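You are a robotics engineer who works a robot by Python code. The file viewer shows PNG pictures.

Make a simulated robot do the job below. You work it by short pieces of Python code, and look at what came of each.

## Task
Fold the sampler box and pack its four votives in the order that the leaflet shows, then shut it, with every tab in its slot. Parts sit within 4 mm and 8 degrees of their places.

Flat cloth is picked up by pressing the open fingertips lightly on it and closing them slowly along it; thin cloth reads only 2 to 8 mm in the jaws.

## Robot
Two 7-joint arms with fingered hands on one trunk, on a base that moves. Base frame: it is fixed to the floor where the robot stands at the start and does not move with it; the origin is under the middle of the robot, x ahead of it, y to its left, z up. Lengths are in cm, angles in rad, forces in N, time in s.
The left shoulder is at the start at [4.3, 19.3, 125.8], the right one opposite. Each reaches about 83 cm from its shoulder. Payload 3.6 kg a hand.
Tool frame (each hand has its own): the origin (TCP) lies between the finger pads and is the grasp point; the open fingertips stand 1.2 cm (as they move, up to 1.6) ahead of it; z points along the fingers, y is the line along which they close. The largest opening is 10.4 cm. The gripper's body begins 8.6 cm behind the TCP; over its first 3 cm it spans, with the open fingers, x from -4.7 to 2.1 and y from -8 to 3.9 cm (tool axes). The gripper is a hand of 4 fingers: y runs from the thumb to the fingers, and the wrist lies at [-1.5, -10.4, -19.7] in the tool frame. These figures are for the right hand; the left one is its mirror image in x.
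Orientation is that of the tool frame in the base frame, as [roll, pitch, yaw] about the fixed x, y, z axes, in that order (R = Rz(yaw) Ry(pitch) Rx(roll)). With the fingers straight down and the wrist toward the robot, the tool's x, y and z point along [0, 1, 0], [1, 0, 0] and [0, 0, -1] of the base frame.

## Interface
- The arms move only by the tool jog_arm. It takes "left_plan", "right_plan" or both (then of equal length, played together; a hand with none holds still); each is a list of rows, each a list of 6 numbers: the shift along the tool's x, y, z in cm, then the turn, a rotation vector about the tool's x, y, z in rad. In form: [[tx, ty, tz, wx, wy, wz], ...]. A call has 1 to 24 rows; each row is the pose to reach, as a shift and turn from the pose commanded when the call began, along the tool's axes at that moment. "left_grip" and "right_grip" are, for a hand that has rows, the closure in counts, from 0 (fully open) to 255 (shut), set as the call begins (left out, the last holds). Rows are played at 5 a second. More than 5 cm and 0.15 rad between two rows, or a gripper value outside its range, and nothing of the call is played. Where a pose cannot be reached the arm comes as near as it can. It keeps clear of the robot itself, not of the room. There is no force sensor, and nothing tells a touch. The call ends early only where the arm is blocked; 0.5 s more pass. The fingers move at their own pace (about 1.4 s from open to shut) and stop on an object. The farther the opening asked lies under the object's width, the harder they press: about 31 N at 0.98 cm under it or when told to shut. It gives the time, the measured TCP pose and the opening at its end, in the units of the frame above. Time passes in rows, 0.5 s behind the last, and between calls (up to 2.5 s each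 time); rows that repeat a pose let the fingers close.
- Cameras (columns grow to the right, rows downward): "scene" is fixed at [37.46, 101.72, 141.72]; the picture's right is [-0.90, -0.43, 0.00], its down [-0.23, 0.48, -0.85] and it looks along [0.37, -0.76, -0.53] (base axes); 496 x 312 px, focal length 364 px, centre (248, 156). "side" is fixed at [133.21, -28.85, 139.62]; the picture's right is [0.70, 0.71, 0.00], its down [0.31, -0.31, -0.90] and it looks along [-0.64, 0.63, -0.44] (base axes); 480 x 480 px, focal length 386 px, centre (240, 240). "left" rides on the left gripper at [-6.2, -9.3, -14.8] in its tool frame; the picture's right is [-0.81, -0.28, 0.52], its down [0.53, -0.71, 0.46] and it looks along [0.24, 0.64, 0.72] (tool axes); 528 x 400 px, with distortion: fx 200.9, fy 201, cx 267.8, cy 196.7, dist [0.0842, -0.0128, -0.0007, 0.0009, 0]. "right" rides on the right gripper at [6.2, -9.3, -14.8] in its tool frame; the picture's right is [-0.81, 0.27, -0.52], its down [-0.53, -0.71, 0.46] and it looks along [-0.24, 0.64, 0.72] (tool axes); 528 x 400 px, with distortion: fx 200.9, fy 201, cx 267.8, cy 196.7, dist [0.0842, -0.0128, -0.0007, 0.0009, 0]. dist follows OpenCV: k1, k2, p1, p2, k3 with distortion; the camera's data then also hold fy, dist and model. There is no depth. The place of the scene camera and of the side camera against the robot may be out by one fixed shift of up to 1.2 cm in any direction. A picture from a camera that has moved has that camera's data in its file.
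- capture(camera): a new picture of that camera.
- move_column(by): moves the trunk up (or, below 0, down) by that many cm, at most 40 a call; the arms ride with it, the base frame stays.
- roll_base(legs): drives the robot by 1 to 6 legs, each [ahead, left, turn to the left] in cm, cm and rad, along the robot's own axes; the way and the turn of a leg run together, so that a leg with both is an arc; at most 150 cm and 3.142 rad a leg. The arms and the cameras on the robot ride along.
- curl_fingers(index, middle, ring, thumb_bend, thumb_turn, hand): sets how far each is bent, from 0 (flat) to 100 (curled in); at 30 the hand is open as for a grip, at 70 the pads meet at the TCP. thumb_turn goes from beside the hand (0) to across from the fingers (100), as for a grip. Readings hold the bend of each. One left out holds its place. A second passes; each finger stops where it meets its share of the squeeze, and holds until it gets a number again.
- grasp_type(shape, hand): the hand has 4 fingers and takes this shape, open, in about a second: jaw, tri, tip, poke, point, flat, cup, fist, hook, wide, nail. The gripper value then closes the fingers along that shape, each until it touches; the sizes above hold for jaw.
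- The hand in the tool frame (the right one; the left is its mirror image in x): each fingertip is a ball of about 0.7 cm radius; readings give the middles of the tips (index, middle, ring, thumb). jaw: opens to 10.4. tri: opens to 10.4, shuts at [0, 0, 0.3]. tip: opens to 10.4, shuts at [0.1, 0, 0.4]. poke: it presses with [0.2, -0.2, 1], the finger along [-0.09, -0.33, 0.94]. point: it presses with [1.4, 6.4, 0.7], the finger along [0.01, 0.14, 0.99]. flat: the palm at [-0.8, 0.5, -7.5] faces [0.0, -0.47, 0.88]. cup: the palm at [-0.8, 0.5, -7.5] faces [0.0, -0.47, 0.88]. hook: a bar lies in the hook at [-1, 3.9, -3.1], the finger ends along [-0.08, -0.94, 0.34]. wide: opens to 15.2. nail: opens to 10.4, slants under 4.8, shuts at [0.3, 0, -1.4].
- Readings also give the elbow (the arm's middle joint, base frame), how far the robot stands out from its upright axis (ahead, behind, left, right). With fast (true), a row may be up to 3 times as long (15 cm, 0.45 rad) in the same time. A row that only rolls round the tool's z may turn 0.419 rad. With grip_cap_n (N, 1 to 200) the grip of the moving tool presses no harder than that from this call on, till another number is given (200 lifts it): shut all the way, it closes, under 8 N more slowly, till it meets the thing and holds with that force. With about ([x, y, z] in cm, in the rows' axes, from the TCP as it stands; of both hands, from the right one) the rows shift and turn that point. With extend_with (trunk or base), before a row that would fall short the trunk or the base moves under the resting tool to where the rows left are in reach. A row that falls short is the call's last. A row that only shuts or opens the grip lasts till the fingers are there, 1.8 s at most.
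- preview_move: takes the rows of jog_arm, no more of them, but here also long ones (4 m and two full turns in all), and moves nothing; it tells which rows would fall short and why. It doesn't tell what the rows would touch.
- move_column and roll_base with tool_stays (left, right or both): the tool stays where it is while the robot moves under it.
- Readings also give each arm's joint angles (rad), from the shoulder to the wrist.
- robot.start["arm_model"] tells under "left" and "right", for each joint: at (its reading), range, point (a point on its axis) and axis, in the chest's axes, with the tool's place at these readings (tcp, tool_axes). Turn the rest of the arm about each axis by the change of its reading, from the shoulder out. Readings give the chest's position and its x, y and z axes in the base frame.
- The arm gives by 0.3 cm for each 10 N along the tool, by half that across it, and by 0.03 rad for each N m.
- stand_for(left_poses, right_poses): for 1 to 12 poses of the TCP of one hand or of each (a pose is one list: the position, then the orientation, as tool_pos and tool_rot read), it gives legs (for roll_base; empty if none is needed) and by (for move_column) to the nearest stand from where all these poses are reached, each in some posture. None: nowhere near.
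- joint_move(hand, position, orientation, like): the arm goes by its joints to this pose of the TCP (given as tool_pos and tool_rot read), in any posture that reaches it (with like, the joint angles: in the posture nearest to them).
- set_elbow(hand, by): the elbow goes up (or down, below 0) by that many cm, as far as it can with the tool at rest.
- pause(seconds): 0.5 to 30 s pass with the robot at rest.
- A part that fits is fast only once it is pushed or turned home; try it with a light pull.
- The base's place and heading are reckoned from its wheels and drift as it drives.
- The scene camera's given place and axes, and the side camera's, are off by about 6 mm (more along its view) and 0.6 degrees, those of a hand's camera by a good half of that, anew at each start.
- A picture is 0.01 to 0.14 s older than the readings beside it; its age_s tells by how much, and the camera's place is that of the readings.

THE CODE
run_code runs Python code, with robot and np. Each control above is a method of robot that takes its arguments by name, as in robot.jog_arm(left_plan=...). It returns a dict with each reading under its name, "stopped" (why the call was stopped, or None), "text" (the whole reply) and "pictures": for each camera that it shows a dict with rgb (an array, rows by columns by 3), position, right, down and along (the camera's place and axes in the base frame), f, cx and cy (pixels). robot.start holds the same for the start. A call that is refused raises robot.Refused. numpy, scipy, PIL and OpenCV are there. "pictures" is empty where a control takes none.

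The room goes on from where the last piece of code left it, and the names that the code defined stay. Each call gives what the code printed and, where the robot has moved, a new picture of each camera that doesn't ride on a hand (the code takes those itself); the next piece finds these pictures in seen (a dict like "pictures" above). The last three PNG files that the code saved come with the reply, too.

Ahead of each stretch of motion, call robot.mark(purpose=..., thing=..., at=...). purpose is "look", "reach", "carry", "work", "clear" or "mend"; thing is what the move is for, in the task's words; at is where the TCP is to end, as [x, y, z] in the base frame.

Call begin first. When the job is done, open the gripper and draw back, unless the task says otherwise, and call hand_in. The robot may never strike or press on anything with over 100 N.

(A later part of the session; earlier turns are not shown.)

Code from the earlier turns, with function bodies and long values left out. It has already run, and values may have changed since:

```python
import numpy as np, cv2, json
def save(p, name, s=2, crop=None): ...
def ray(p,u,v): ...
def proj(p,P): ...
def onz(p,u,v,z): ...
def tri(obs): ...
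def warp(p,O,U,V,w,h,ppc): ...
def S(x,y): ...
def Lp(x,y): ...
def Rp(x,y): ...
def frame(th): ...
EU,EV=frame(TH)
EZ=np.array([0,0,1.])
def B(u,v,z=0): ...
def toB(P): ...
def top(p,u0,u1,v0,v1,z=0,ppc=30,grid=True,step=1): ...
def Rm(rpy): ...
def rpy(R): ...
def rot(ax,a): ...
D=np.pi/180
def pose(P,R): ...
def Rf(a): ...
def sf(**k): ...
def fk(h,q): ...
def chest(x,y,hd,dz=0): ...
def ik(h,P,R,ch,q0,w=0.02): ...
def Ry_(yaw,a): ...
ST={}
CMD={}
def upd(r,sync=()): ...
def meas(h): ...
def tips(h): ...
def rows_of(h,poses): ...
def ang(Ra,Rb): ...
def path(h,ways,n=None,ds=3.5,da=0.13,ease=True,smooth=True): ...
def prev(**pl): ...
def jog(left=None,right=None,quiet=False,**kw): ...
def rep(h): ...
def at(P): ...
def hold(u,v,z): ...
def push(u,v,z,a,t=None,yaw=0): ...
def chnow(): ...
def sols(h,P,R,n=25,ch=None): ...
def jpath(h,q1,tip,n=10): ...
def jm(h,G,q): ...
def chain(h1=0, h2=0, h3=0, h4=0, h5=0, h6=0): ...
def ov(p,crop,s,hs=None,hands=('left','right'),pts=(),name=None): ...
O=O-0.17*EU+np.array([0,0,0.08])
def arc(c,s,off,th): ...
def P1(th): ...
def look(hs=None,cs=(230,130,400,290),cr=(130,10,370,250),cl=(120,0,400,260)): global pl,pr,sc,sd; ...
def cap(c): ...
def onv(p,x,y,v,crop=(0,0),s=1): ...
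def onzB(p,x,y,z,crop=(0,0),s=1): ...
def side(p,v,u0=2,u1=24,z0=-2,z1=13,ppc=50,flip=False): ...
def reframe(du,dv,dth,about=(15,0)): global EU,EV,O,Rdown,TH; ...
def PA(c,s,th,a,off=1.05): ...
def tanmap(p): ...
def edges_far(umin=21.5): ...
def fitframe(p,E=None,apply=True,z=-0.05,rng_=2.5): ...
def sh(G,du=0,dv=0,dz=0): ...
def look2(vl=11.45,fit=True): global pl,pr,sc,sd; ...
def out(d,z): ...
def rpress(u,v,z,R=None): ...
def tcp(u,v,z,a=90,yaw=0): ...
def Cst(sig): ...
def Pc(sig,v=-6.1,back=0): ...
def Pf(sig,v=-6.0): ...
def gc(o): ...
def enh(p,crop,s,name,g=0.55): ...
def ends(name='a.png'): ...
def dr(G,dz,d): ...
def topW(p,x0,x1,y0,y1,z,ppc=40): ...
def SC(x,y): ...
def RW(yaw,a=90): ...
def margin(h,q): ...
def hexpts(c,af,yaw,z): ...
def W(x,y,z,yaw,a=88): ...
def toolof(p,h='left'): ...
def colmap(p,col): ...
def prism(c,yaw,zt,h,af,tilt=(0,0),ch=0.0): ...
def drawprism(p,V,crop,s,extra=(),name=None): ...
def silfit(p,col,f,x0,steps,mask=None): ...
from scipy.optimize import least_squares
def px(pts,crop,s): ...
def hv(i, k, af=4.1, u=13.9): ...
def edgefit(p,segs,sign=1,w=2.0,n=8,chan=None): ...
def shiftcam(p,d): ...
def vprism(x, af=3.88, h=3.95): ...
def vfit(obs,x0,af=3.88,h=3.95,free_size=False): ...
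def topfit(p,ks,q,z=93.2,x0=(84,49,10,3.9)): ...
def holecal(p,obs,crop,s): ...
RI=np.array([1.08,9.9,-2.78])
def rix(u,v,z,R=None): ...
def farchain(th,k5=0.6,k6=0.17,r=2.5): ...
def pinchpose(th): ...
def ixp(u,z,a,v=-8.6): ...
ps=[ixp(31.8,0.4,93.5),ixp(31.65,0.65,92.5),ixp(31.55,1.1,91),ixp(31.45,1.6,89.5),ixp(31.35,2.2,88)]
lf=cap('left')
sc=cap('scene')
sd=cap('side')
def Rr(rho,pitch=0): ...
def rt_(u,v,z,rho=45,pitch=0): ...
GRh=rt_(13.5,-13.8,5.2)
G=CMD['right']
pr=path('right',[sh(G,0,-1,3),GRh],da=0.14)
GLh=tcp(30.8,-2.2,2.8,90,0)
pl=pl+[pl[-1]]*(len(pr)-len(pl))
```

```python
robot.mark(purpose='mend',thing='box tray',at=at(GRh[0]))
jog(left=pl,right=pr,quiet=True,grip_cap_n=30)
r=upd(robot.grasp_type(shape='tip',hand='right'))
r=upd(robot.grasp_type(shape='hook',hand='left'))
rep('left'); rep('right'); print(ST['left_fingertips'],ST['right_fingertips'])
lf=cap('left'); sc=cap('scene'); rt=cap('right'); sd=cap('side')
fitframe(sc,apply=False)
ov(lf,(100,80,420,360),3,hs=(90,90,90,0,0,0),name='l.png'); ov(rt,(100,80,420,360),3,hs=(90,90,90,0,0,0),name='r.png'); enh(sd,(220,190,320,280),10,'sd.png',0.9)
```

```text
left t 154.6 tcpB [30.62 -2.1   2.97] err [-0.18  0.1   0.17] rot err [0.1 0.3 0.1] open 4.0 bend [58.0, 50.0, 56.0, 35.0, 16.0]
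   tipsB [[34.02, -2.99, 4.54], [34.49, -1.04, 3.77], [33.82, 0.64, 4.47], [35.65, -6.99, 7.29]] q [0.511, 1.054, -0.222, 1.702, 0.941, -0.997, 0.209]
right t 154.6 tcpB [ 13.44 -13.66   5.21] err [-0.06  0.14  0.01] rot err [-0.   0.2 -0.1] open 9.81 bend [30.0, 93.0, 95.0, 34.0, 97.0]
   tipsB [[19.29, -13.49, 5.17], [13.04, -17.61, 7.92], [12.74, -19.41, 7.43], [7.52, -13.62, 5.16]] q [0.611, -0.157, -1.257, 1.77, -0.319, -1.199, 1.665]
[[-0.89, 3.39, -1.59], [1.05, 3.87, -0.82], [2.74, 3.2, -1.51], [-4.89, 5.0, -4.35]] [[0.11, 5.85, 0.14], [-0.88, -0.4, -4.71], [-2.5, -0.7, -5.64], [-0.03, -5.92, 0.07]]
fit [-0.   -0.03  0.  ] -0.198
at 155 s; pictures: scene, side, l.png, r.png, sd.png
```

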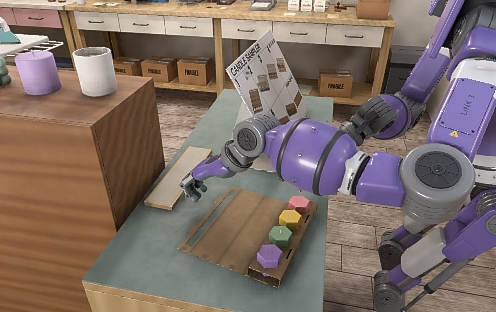

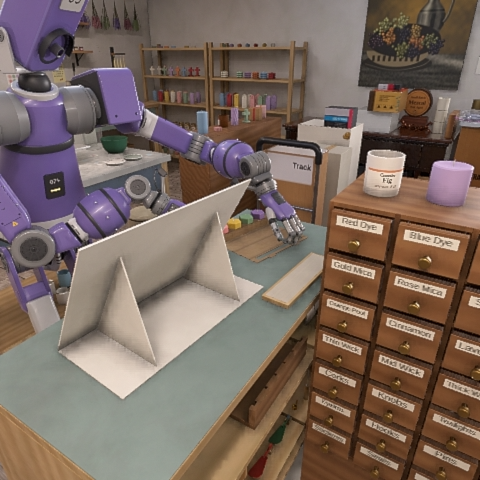

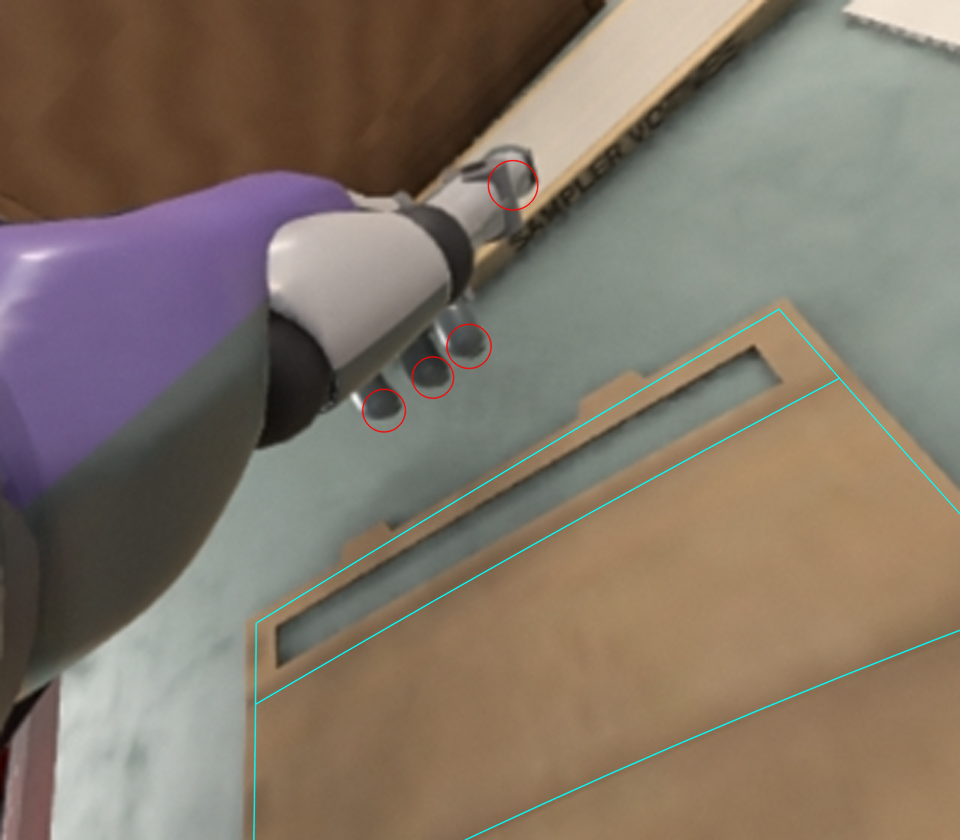

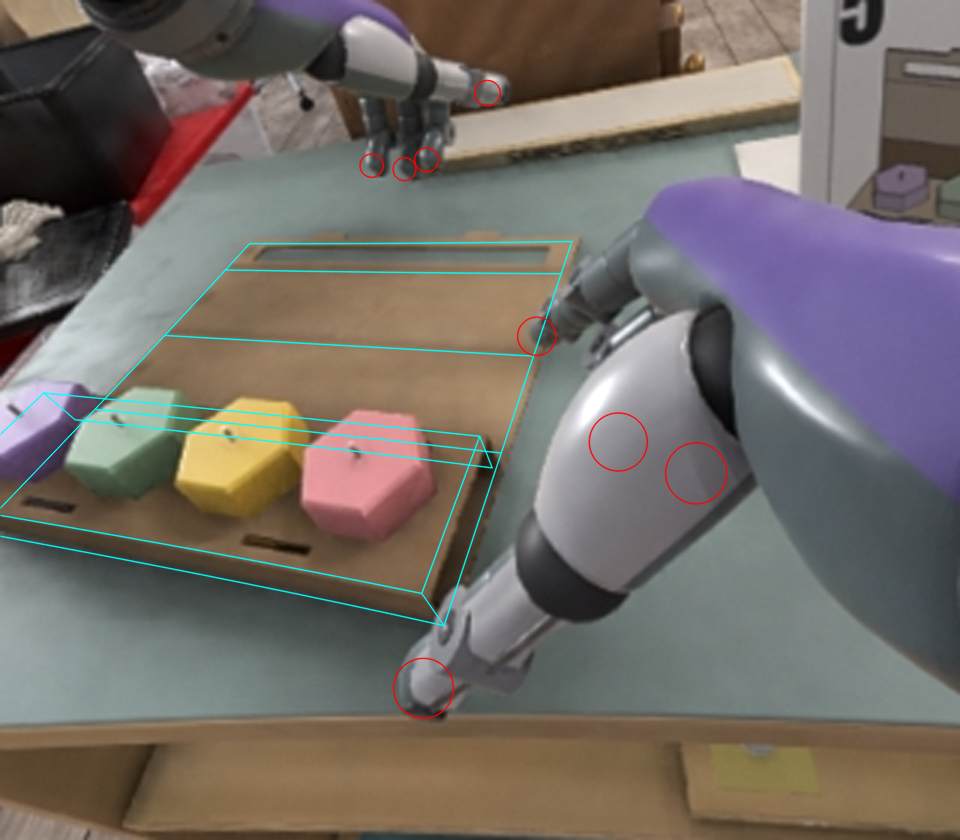

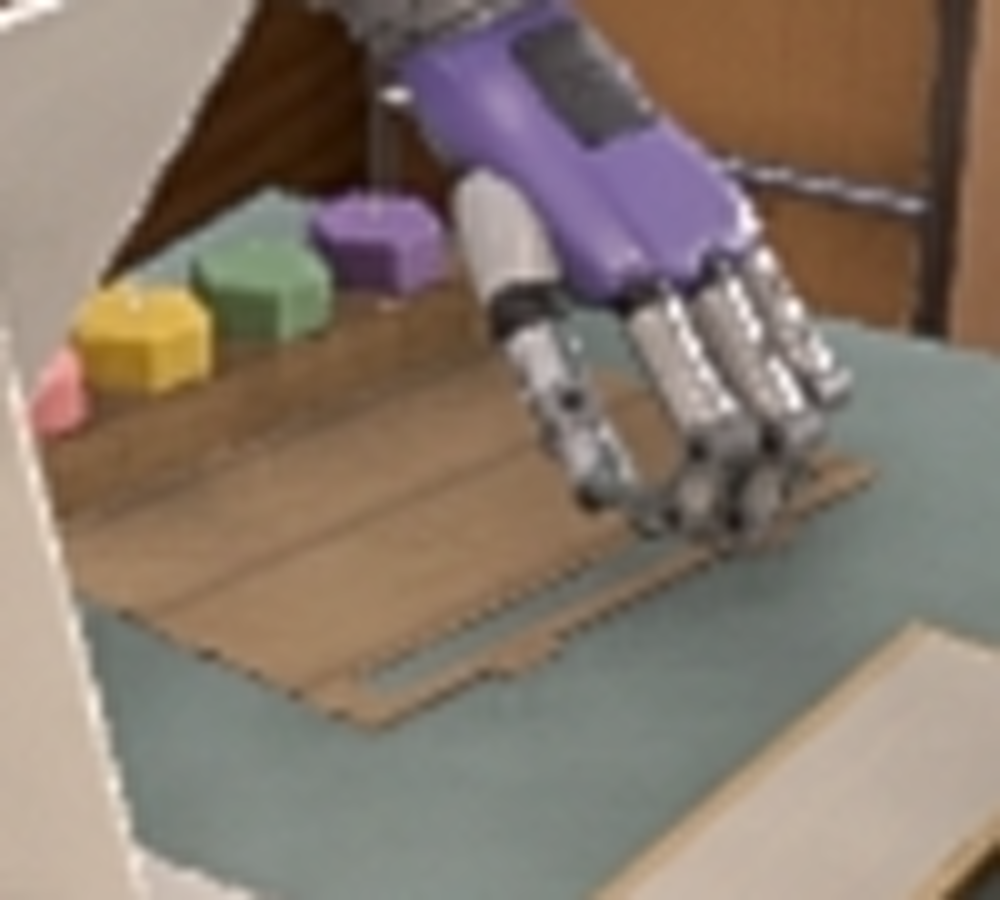

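```python
print(robot.start['arm_model']['right']['range'])
HM=np.array([1.05,3.87,-0.82])
def hk(u,z,a=90,v=-4.5):
    R=Ry_(0,a); return (B(u,v,z)-R@HM,R)
GR=rt_(13.35,-10.75,1.8)
pr=path('right',[rt_(13.35,-11.6,3.0),GR],n=5); pl=path('left',[hk(36.1,2.0),hk(36.1,0.85)],n=5)
prev(left=pl,right=pr)
robot.mark(purpose='reach',thing='box tray',at=at(GR[0]))
jog(left=pl,right=pr,right_grip=gc(8.2),grip_cap_n=12)
rta=cap('right')
if not ST['stopped']:
    jog(right=[GR,GR],right_grip=255,grip_cap_n=12)
rt=cap('right'); sc=cap('scene')
ov(rta,(160,130,360,320),5,hs=(90,90,90,0,0,0),name='l.png'); ov(rt,(160,130,360,320),5,hs=(90,90,90,0,0,0),name='r.png');
```

```text
[[-1.15192, 2.96706], [-0.40143, 2.56563], [-2.56563, 2.56563], [0.03491, 2.51327], [-2.86234, 2.86234], [-2.00713, 2.00713], [-3.00197, 3.00197]]
every row is in reach
left fingertips at the last pose, as now bent (base frame): [[75.8, 43.7, 89.7], [76.3, 45.6, 88.9], [75.7, 47.3, 89.6], [77.3, 39.6, 92.4]]
right fingertips at the last pose, as now bent (base frame): [[59.6, 39.5, 89.8], [53.2, 35.3, 92.5], [52.9, 33.6, 92.0], [47.7, 39.4, 89.7]]
left t 156.1 tcpB [32.08 -5.47  0.32] err [-0.15  0.08  0.29] rot err [0.1 0.3 0.1] open 4.0 bend [59.0, 52.0, 58.0, 76.0, 14.0]
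   tipsB [[35.36, -6.31, 2.06], [35.76, -4.55, 1.24], [35.12, -2.52, 1.95], [36.87, -10.36, 4.41]] q [0.569, 0.944, -0.3, 1.676, 0.815, -1.005, 0.255]
right t 156.1 tcpB [ 13.53 -10.66   1.8 ] err [0.18 0.09 0.  ] rot err [-0.   0.2 -0.2] open 8.34 bend [38.0, 93.0, 95.0, 38.0, 99.0]
   tipsB [[18.31, -10.39, 1.54], [13.17, -14.74, 4.59], [12.81, -16.37, 3.93], [8.58, -10.5, 1.63]] q [0.742, -0.197, -1.398, 1.564, -0.311, -1.122, 1.894]
right t 158.4 tcpB [ 13.57 -10.66   1.79] err [ 0.22  0.09 -0.01] rot err [-0.   0.1 -0.2] open 5.56 bend [50.0, 98.0, 100.0, 47.0, 100.0]
   tipsB [[16.74, -10.39, 1.5], [13.18, -15.11, 5.0], [12.85, -16.84, 4.52], [9.65, -10.41, 1.59]] q [0.74, -0.197, -1.398, 1.562, -0.312, -1.122, 1.892]
at 158 s; pictures: scene, side, l.png, r.png
```

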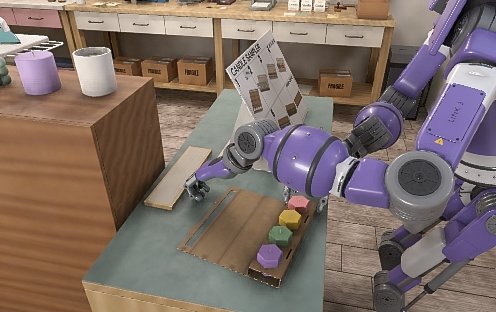

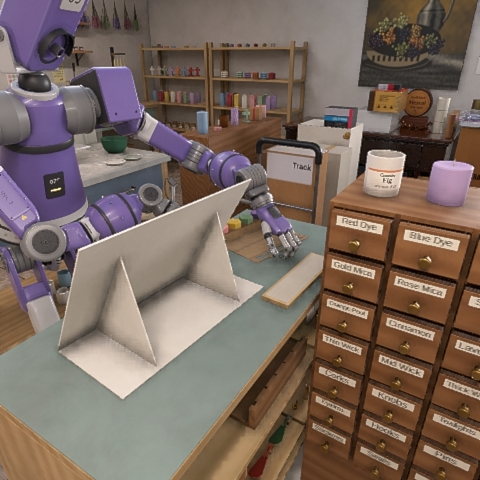

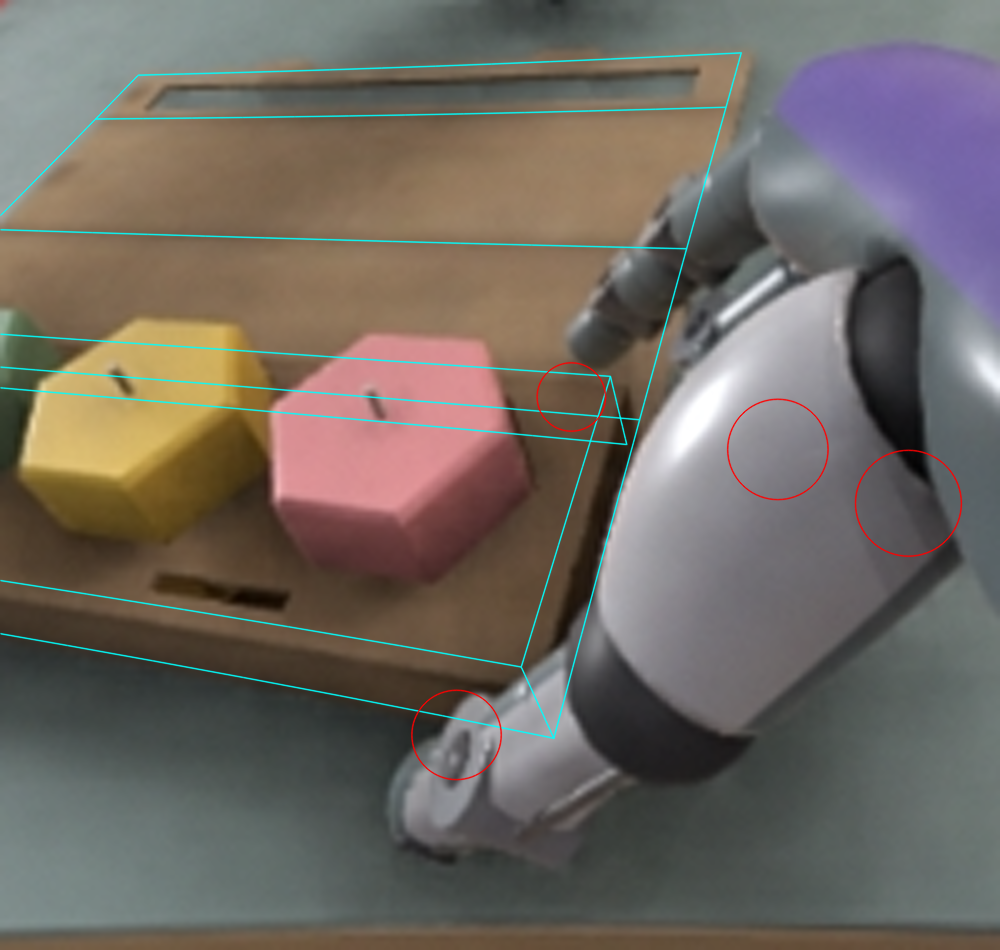

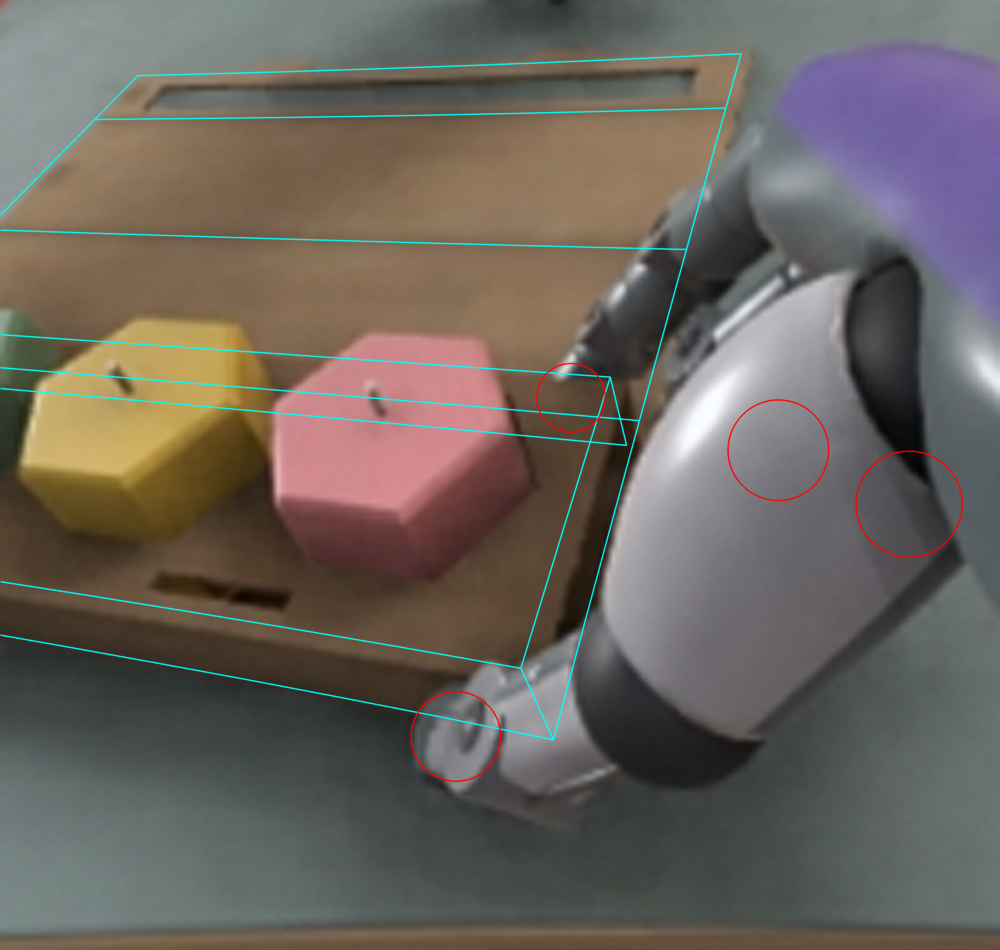

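```python
GR0=CMD['right']
pr=[sh(GR0,du,dv,dz) for du,dv,dz in((0.05,0.03,0.4),(0.3,0.1,1.1),(0.7,0.2,1.9),(1.1,0.33,2.7),(1.3,0.42,3.2))]
robot.mark(purpose='work',thing='box tray',at=at(pr[-1][0]))
jog(right=pr,left=[hk(36.2,0.65)]*5)
print(ST['left_fingertips'])
lf=cap('left'); sc=cap('scene'); rt=cap('right'); sd=cap('side')
ov(lf,(100,80,420,360),3,name='l.png'); ov(sc,(160,130,330,300),6,name='sc.png'); enh(sd,(220,190,320,280),10,'sd.png',0.9)
```

```text
left t 160.0 tcpB [32.17 -5.3   0.  ] err [-0.16  0.25  0.17] rot err [0.1 0.3 0.1] open 4.0 bend [59.0, 52.0, 58.0, 76.0, 14.0]
   tipsB [[35.45, -6.14, 1.74], [35.85, -4.38, 0.92], [35.21, -2.35, 1.63], [36.96, -10.19, 4.09]] q [0.571, 0.941, -0.302, 1.669, 0.813, -1.002, 0.251]
right t 160.0 tcpB [ 14.76 -10.35   5.02] err [ 0.11 -0.02  0.02] rot err [0.  0.3 0. ] open 5.53 bend [50.0, 100.0, 100.0, 47.0, 100.0]
   tipsB [[17.93, -10.08, 4.72], [14.47, -15.09, 8.53], [14.45, -16.82, 7.85], [10.85, -10.26, 4.75]] q [0.925, -0.202, -1.471, 1.602, -0.171, -1.216, 1.99]
[[-0.85, 3.27, -1.76], [0.91, 3.68, -0.94], [2.94, 3.04, -1.64], [-4.9, 4.76, -4.12]]
at 160 s; pictures: scene, side, l.png, sc.png, sd.png
```

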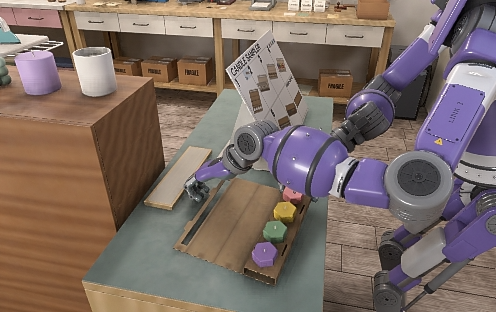

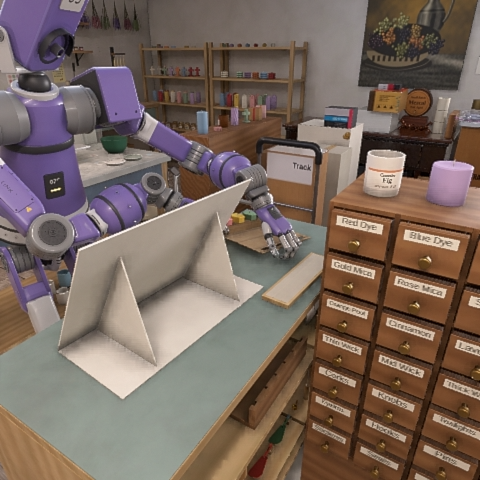

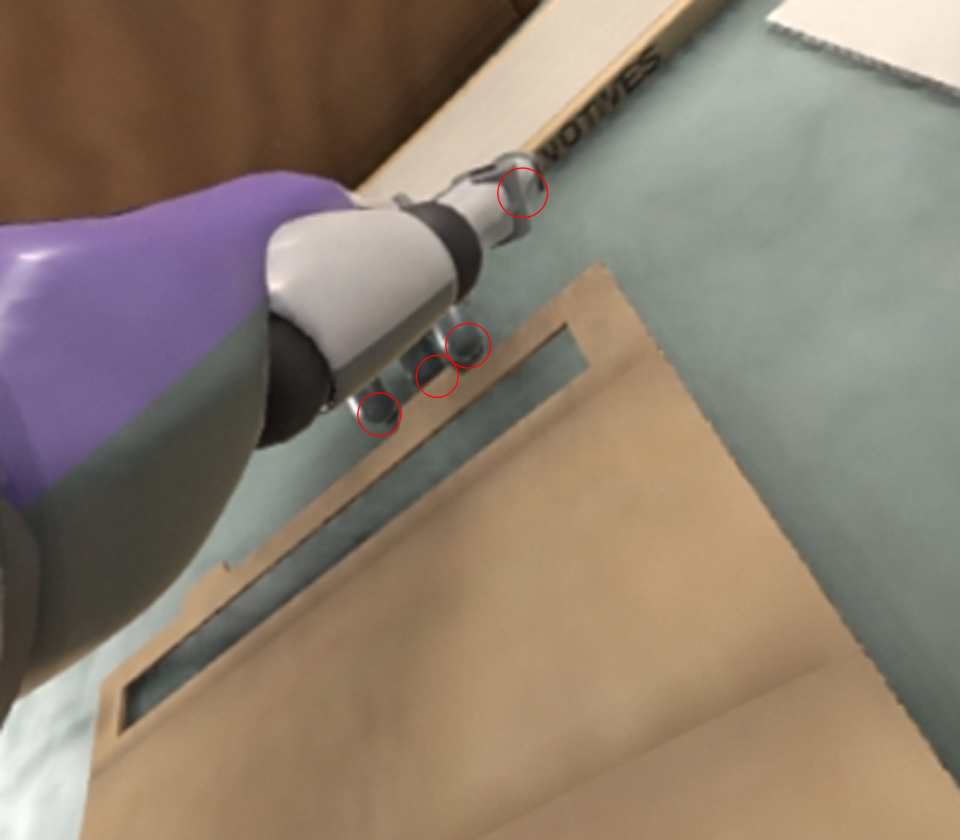

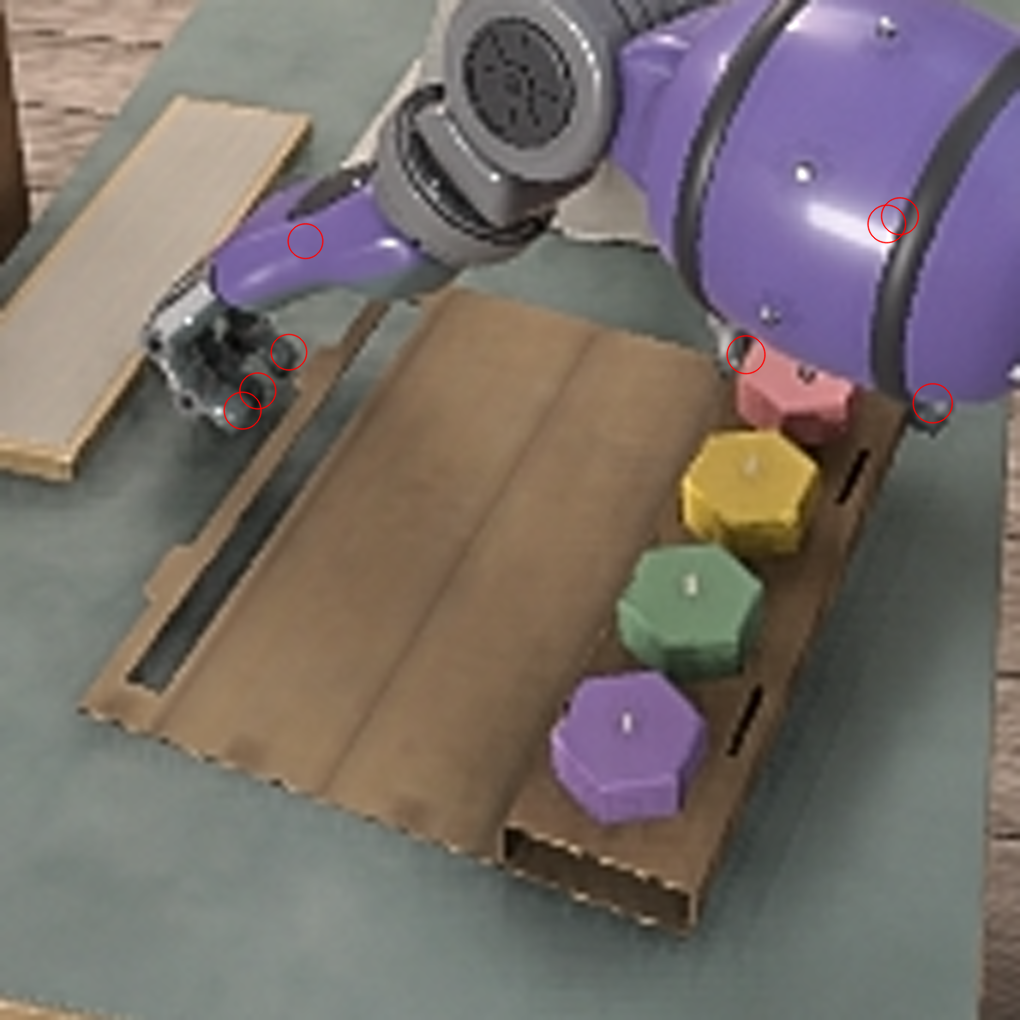

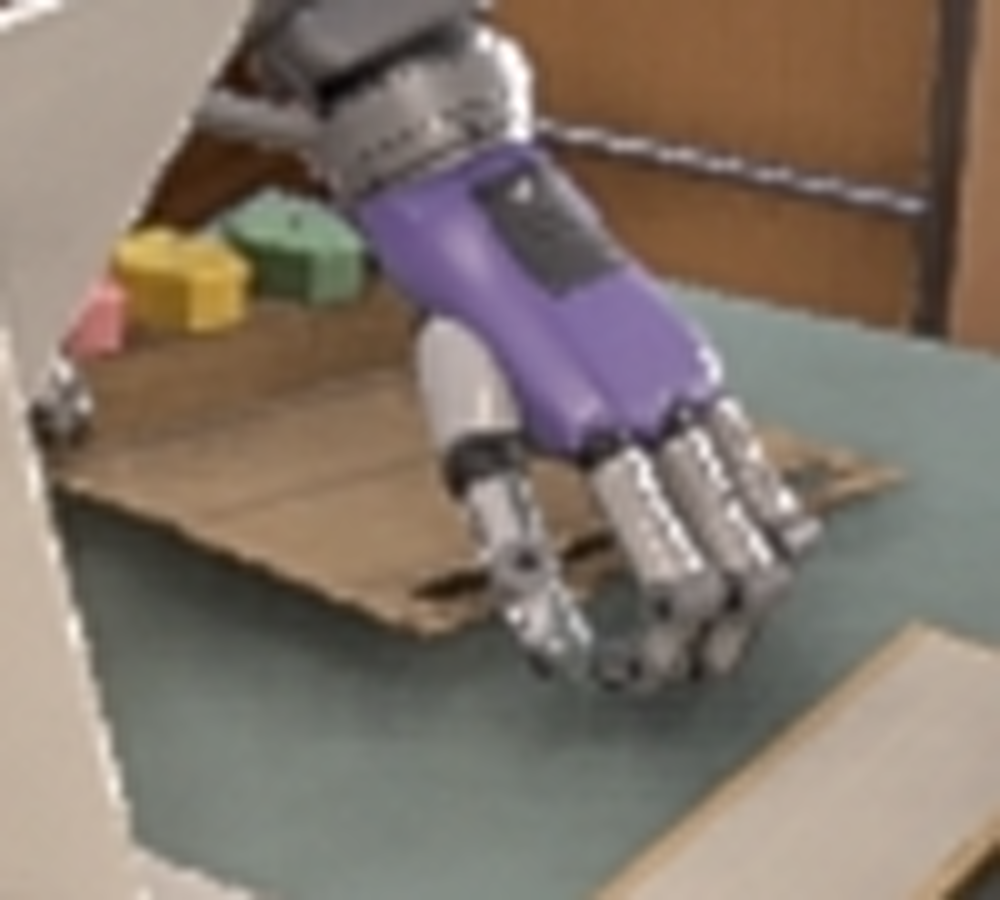

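```python
lfz=shiftcam(lf,(-0.15,0,-0.4))
def fitfar(obs):
    # tilted flat far panel: du,dv,yaw,roll about the left edge
    def pts(x,uv):
        uv=np.array(uv,float); d=11.45-uv[:,1]; Q=np.c_[uv[:,0]-25,11.45-d*np.cos(x[3]*D),d*np.sin(x[3]*D)]
        Q=Q@rot(EZ,x[2]*D).T+[25+x[0],x[1],0]; return O+Q[:,:1]*EU+Q[:,1:2]*EV+Q[:,2:]*EZ
    r=least_squares(lambda x:np.concatenate([(proj(p,pts(x,uv))-q).ravel() for p,uv,q in obs]),[1,0,0,8]); print(np.round(r.x,2),np.round(r.fun,1)); return lambda uv:[np.round(toB(P),2).tolist() for P in pts(r.x,uv)]
f=fitfar([(lfz,[(32.2,-11.45),(32.2,11.45),(31.35,-9.9),(29.65,-9.9),(31.35,9.9)],px([(601,262),(103,683),(567,323),(589,366),(124,685)],(100,80),3)),
          (sc,[(32.2,11.45),(23.1,11.45),(29.65,9.9),(23.1,-11.45)],px([(80,710),(328,795),(160,694),(603,327)],(160,130),6))])
print(f([(32.2,-10.2),(32.8,-6.1),(32.2,-6.1),(32.2,-4.4),(32.2,-2.4),(17.5,-10),(17.5,10)]))
```

```text
[ 1.03 -0.02  2.74  7.01] [-1.1  0.2  1.2 -0.7 -0.9 -0.2  0.7  1.1  1.7  0.1  0.3  0.3 -0.2  0.1
  2.1  0.7 -1.6  0.5]
[[33.7, -9.7, 2.64], [34.11, -5.61, 2.14], [33.51, -5.64, 2.14], [33.43, -3.95, 1.94], [33.33, -1.97, 1.69], [19.01, -10.21, 2.62], [18.06, 9.62, 0.18]]
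at 160 s; pictures: none, as the robot has not moved
```

```python
HM=np.array([0.91,3.68,-0.94]); HI=np.array([-0.85,3.27,-1.76])
def hk(u,z,a=90,v=-4.6,roll=0):
    R=rot(EU,roll*D)@Ry_(0,a); return (B(u,v,z)-R@HM,R)
G=CMD['right']
pr=[sh(G,0,0.05,0.4),sh(G,0,0.12,0.8)]
pl=[hk(35.7,0.62,roll=-5),hk(35.0,0.6,roll=-10),hk(34.3,0.6,roll=-10),hk(33.7,0.6,roll=-10),hk(33.25,0.6,roll=-10)]
robot.mark(purpose='reach',thing='window flap of the box',at=at(pl[-1][0]))
jog(left=pl,right=pr)
lf=cap('left'); sc=cap('scene'); rt=cap('right'); sd=cap('side')
ov(lf,(190,120,350,260),6,name='l.png'); ov(sc,(160,130,330,300),6,name='sc.png'); enh(sd,(220,190,320,280),10,'sd.png',0.9)
```

```text
left t 161.3 tcpB [29.39 -5.44  0.09] err [-0.18  0.22  0.26] rot err [0.1 0.1 0.1] open 4.0 bend [59.0, 52.0, 58.0, 76.0, 14.0]
   tipsB [[32.66, -5.97, 1.96], [33.07, -4.38, 0.85], [32.42, -2.26, 1.19], [34.17, -9.55, 4.98]] q [0.428, 1.007, -0.194, 1.669, 1.075, -0.904, 0.173]
right t 161.3 tcpB [ 14.75 -10.16   5.63] err [ 0.1   0.05 -0.17] rot err [-0.2  0.1  0. ] open 5.53 bend [50.0, 100.0, 100.0, 47.0, 100.0]
   tipsB [[17.92, -9.89, 5.34], [14.45, -14.89, 9.15], [14.42, -16.62, 8.48], [10.86, -9.99, 5.42]] q [0.986, -0.206, -1.51, 1.613, -0.131, -1.241, 2.042]
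at 161 s; pictures: scene, side, l.png, sc.png, sd.png
```

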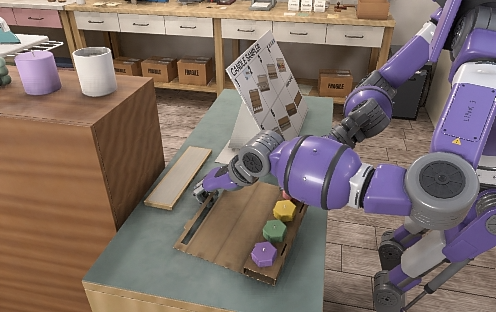

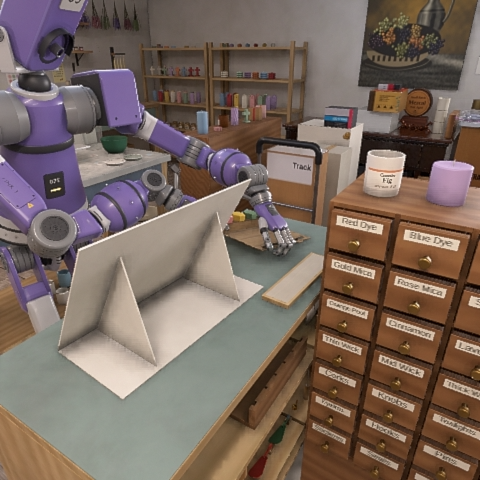

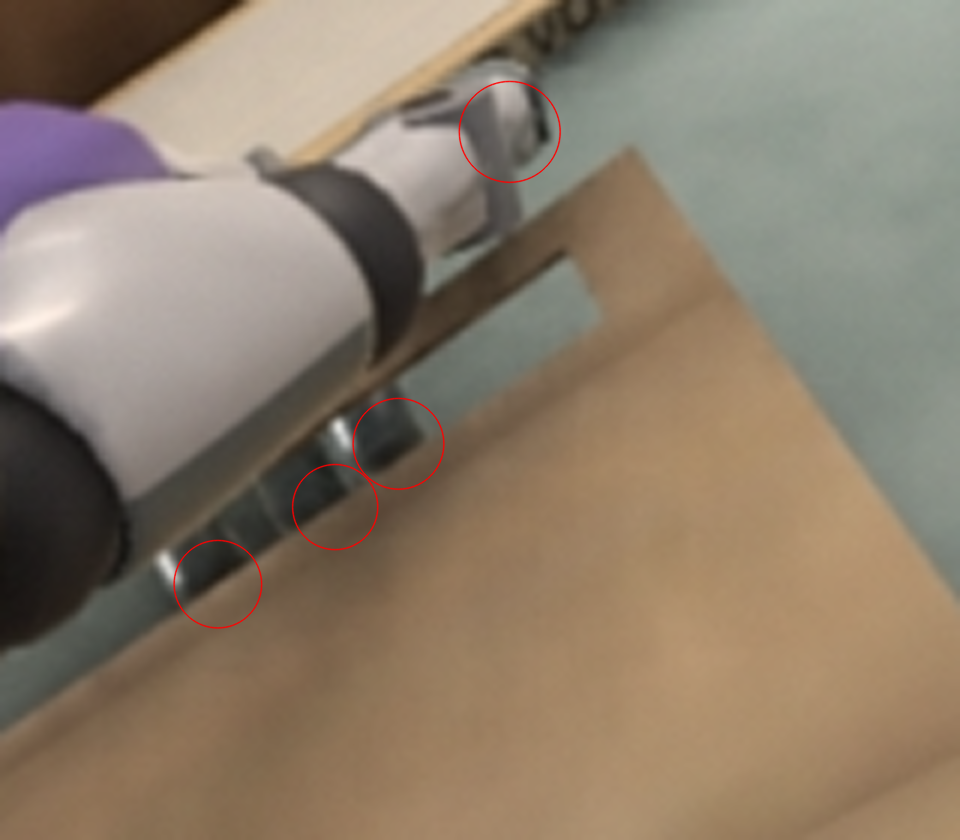

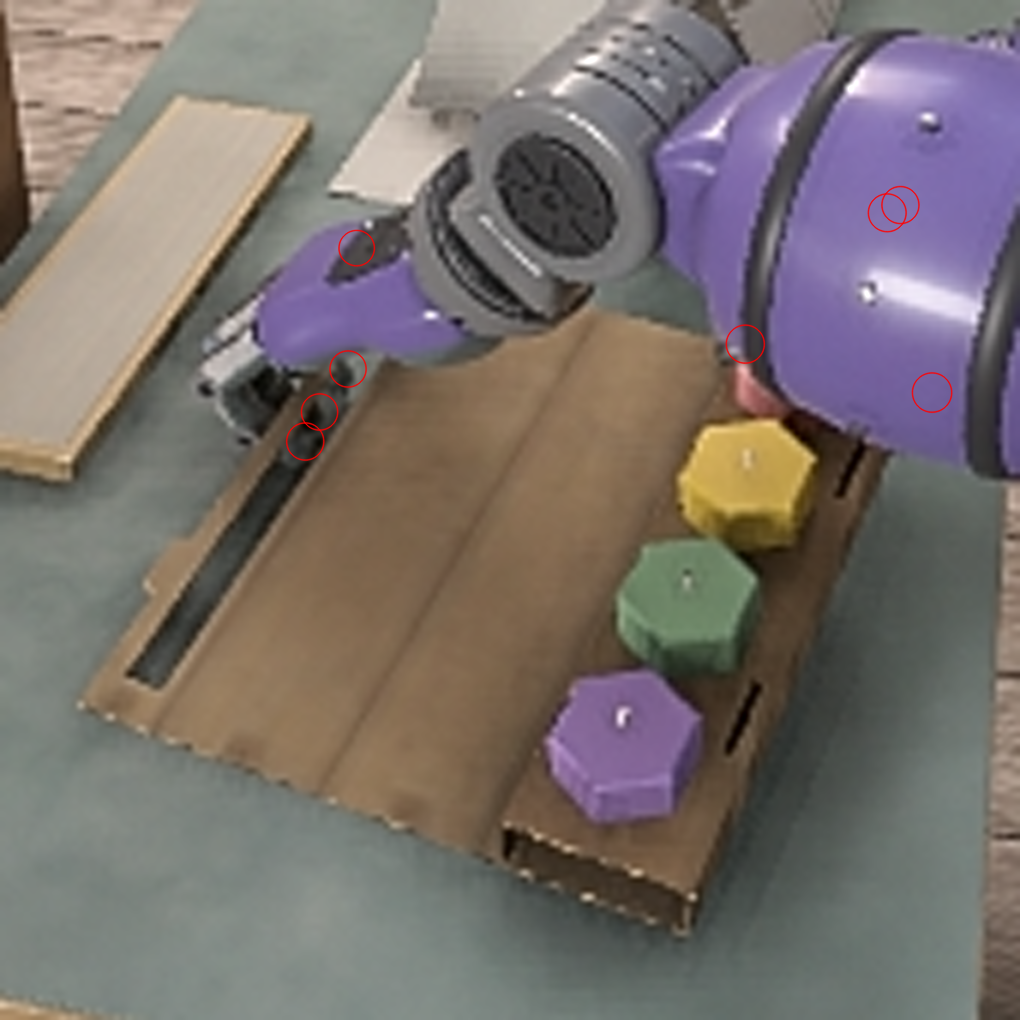

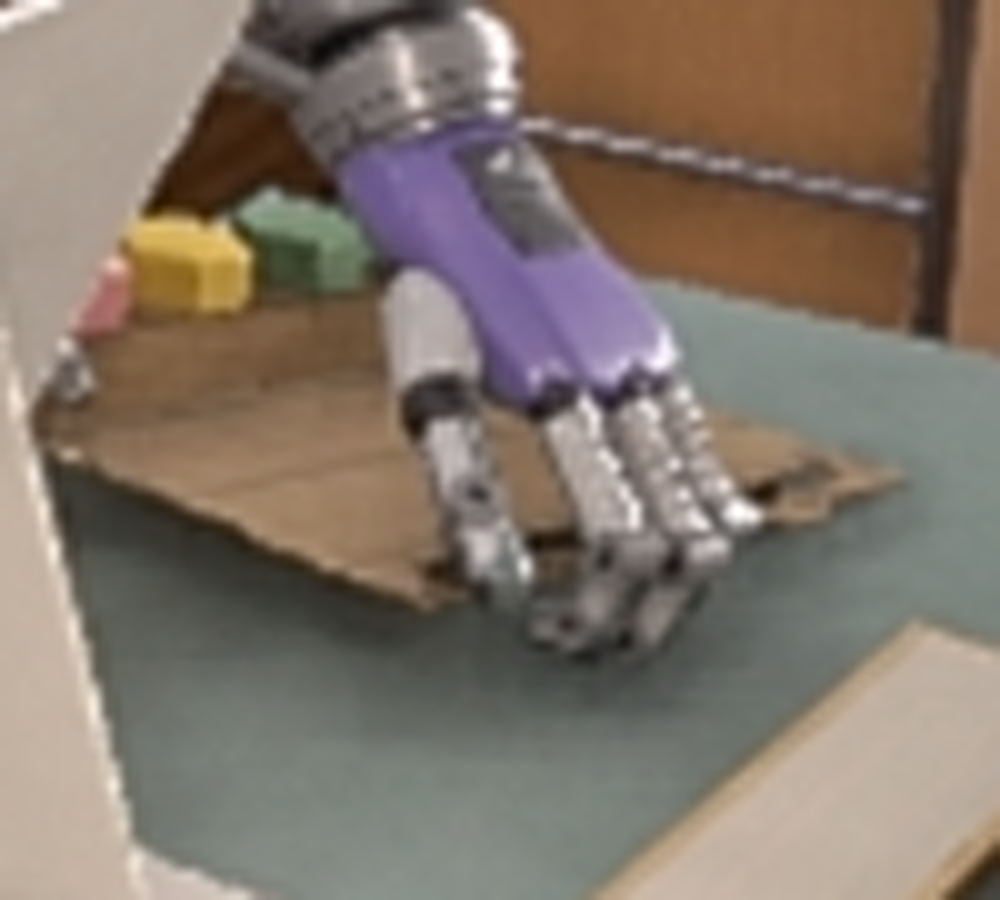

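```python
GRd=sh(GR0,1.3,0,0.0); Gnow=CMD['right']
pr=[(Gnow[0]+(GRd[0]-Gnow[0])*s,GRd[1]) for s in(0.12,0.35,0.6,0.82,0.95,1.0)]
Pi=CMD['left'][0]+CMD['left'][1]@HI
reframe(1.03,0,2.7*D,about=(25,0))
print(toB(Pi))
def hki(th,r=2.25,roll=0,a=90,v=None,yaw=-2.7,k5=0.6,k6=0.17):
    u,z,f=farchain(th,k5,k6,r); u+=0.83*np.sin(f*D); z-=0.83*np.cos(f*D)
    R=rot(EU,roll*D)@Ry_(yaw,a); return (B(u-0.05,vI if v is None else v,z-0.2)-R@HI,R)
vI=toB(Pi)[1]
pl=[hki(7.8,roll=-9),hki(8.3,roll=-7),hki(9,roll=-5),hki(10,roll=-3),hki(11.5,roll=-2),hki(14,roll=-1,yaw=-2),hki(17.5,roll=0,yaw=-1),hki(21,yaw=0),hki(23,yaw=0)]
for g in pl: print(np.round(toB(g[0]+g[1]@HI),2),end=' ')
robot.mark(purpose='work',thing='back wall of the box',at=at(pl[-1][0]))
jog(left=pl,right=pr)
lf=cap('left'); sc=cap('scene'); rt=cap('right'); sd=cap('side')
ov(lf,(190,120,350,260),6,name='l.png'); ov(sc,(160,130,330,300),6,hs=(90,90,90,23,14,4),name='sc.png'); ov(rt,(60,40,380,320),3,hs=(90,90,90,23,14,4),name='r.png');
```

```text
[31.51 -6.5   1.71]
[31.43 -6.5   1.63] [31.41 -6.5   1.8 ] [31.38 -6.5   2.04] [31.32 -6.5   2.37] [31.22 -6.5   2.88] [31.01 -6.5   3.71] [30.62 -6.5   4.84] [30.14 -6.5   5.94] [29.82 -6.5   6.54] left t 163.6 tcpB [26.45 -5.36  4.6 ] err [-0.1   0.29 -0.18] rot err [-0.1  0.  -0.2] open 4.0 bend [60.0, 52.0, 58.0, 76.0, 14.0]
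   tipsB [[29.75, -6.19, 6.2], [30.13, -4.46, 5.54], [29.61, -2.58, 6.16], [31.19, -10.27, 8.72]] q [0.368, 1.101, -0.14, 1.918, 0.85, -1.052, 0.428]
right t 163.6 tcpB [ 13.17 -10.1    1.88] err [0.05 0.1  0.08] rot err [0.  0.1 0. ] open 5.67 bend [51.0, 100.0, 100.0, 46.0, 100.0]
   tipsB [[16.35, -9.97, 1.59], [12.64, -14.82, 5.38], [12.54, -16.54, 4.7], [9.2, -9.63, 1.66]] q [0.944, -0.175, -1.55, 1.545, -0.192, -1.148, 2.096]
at 164 s; pictures: scene, side, l.png, sc.png, r.png
```

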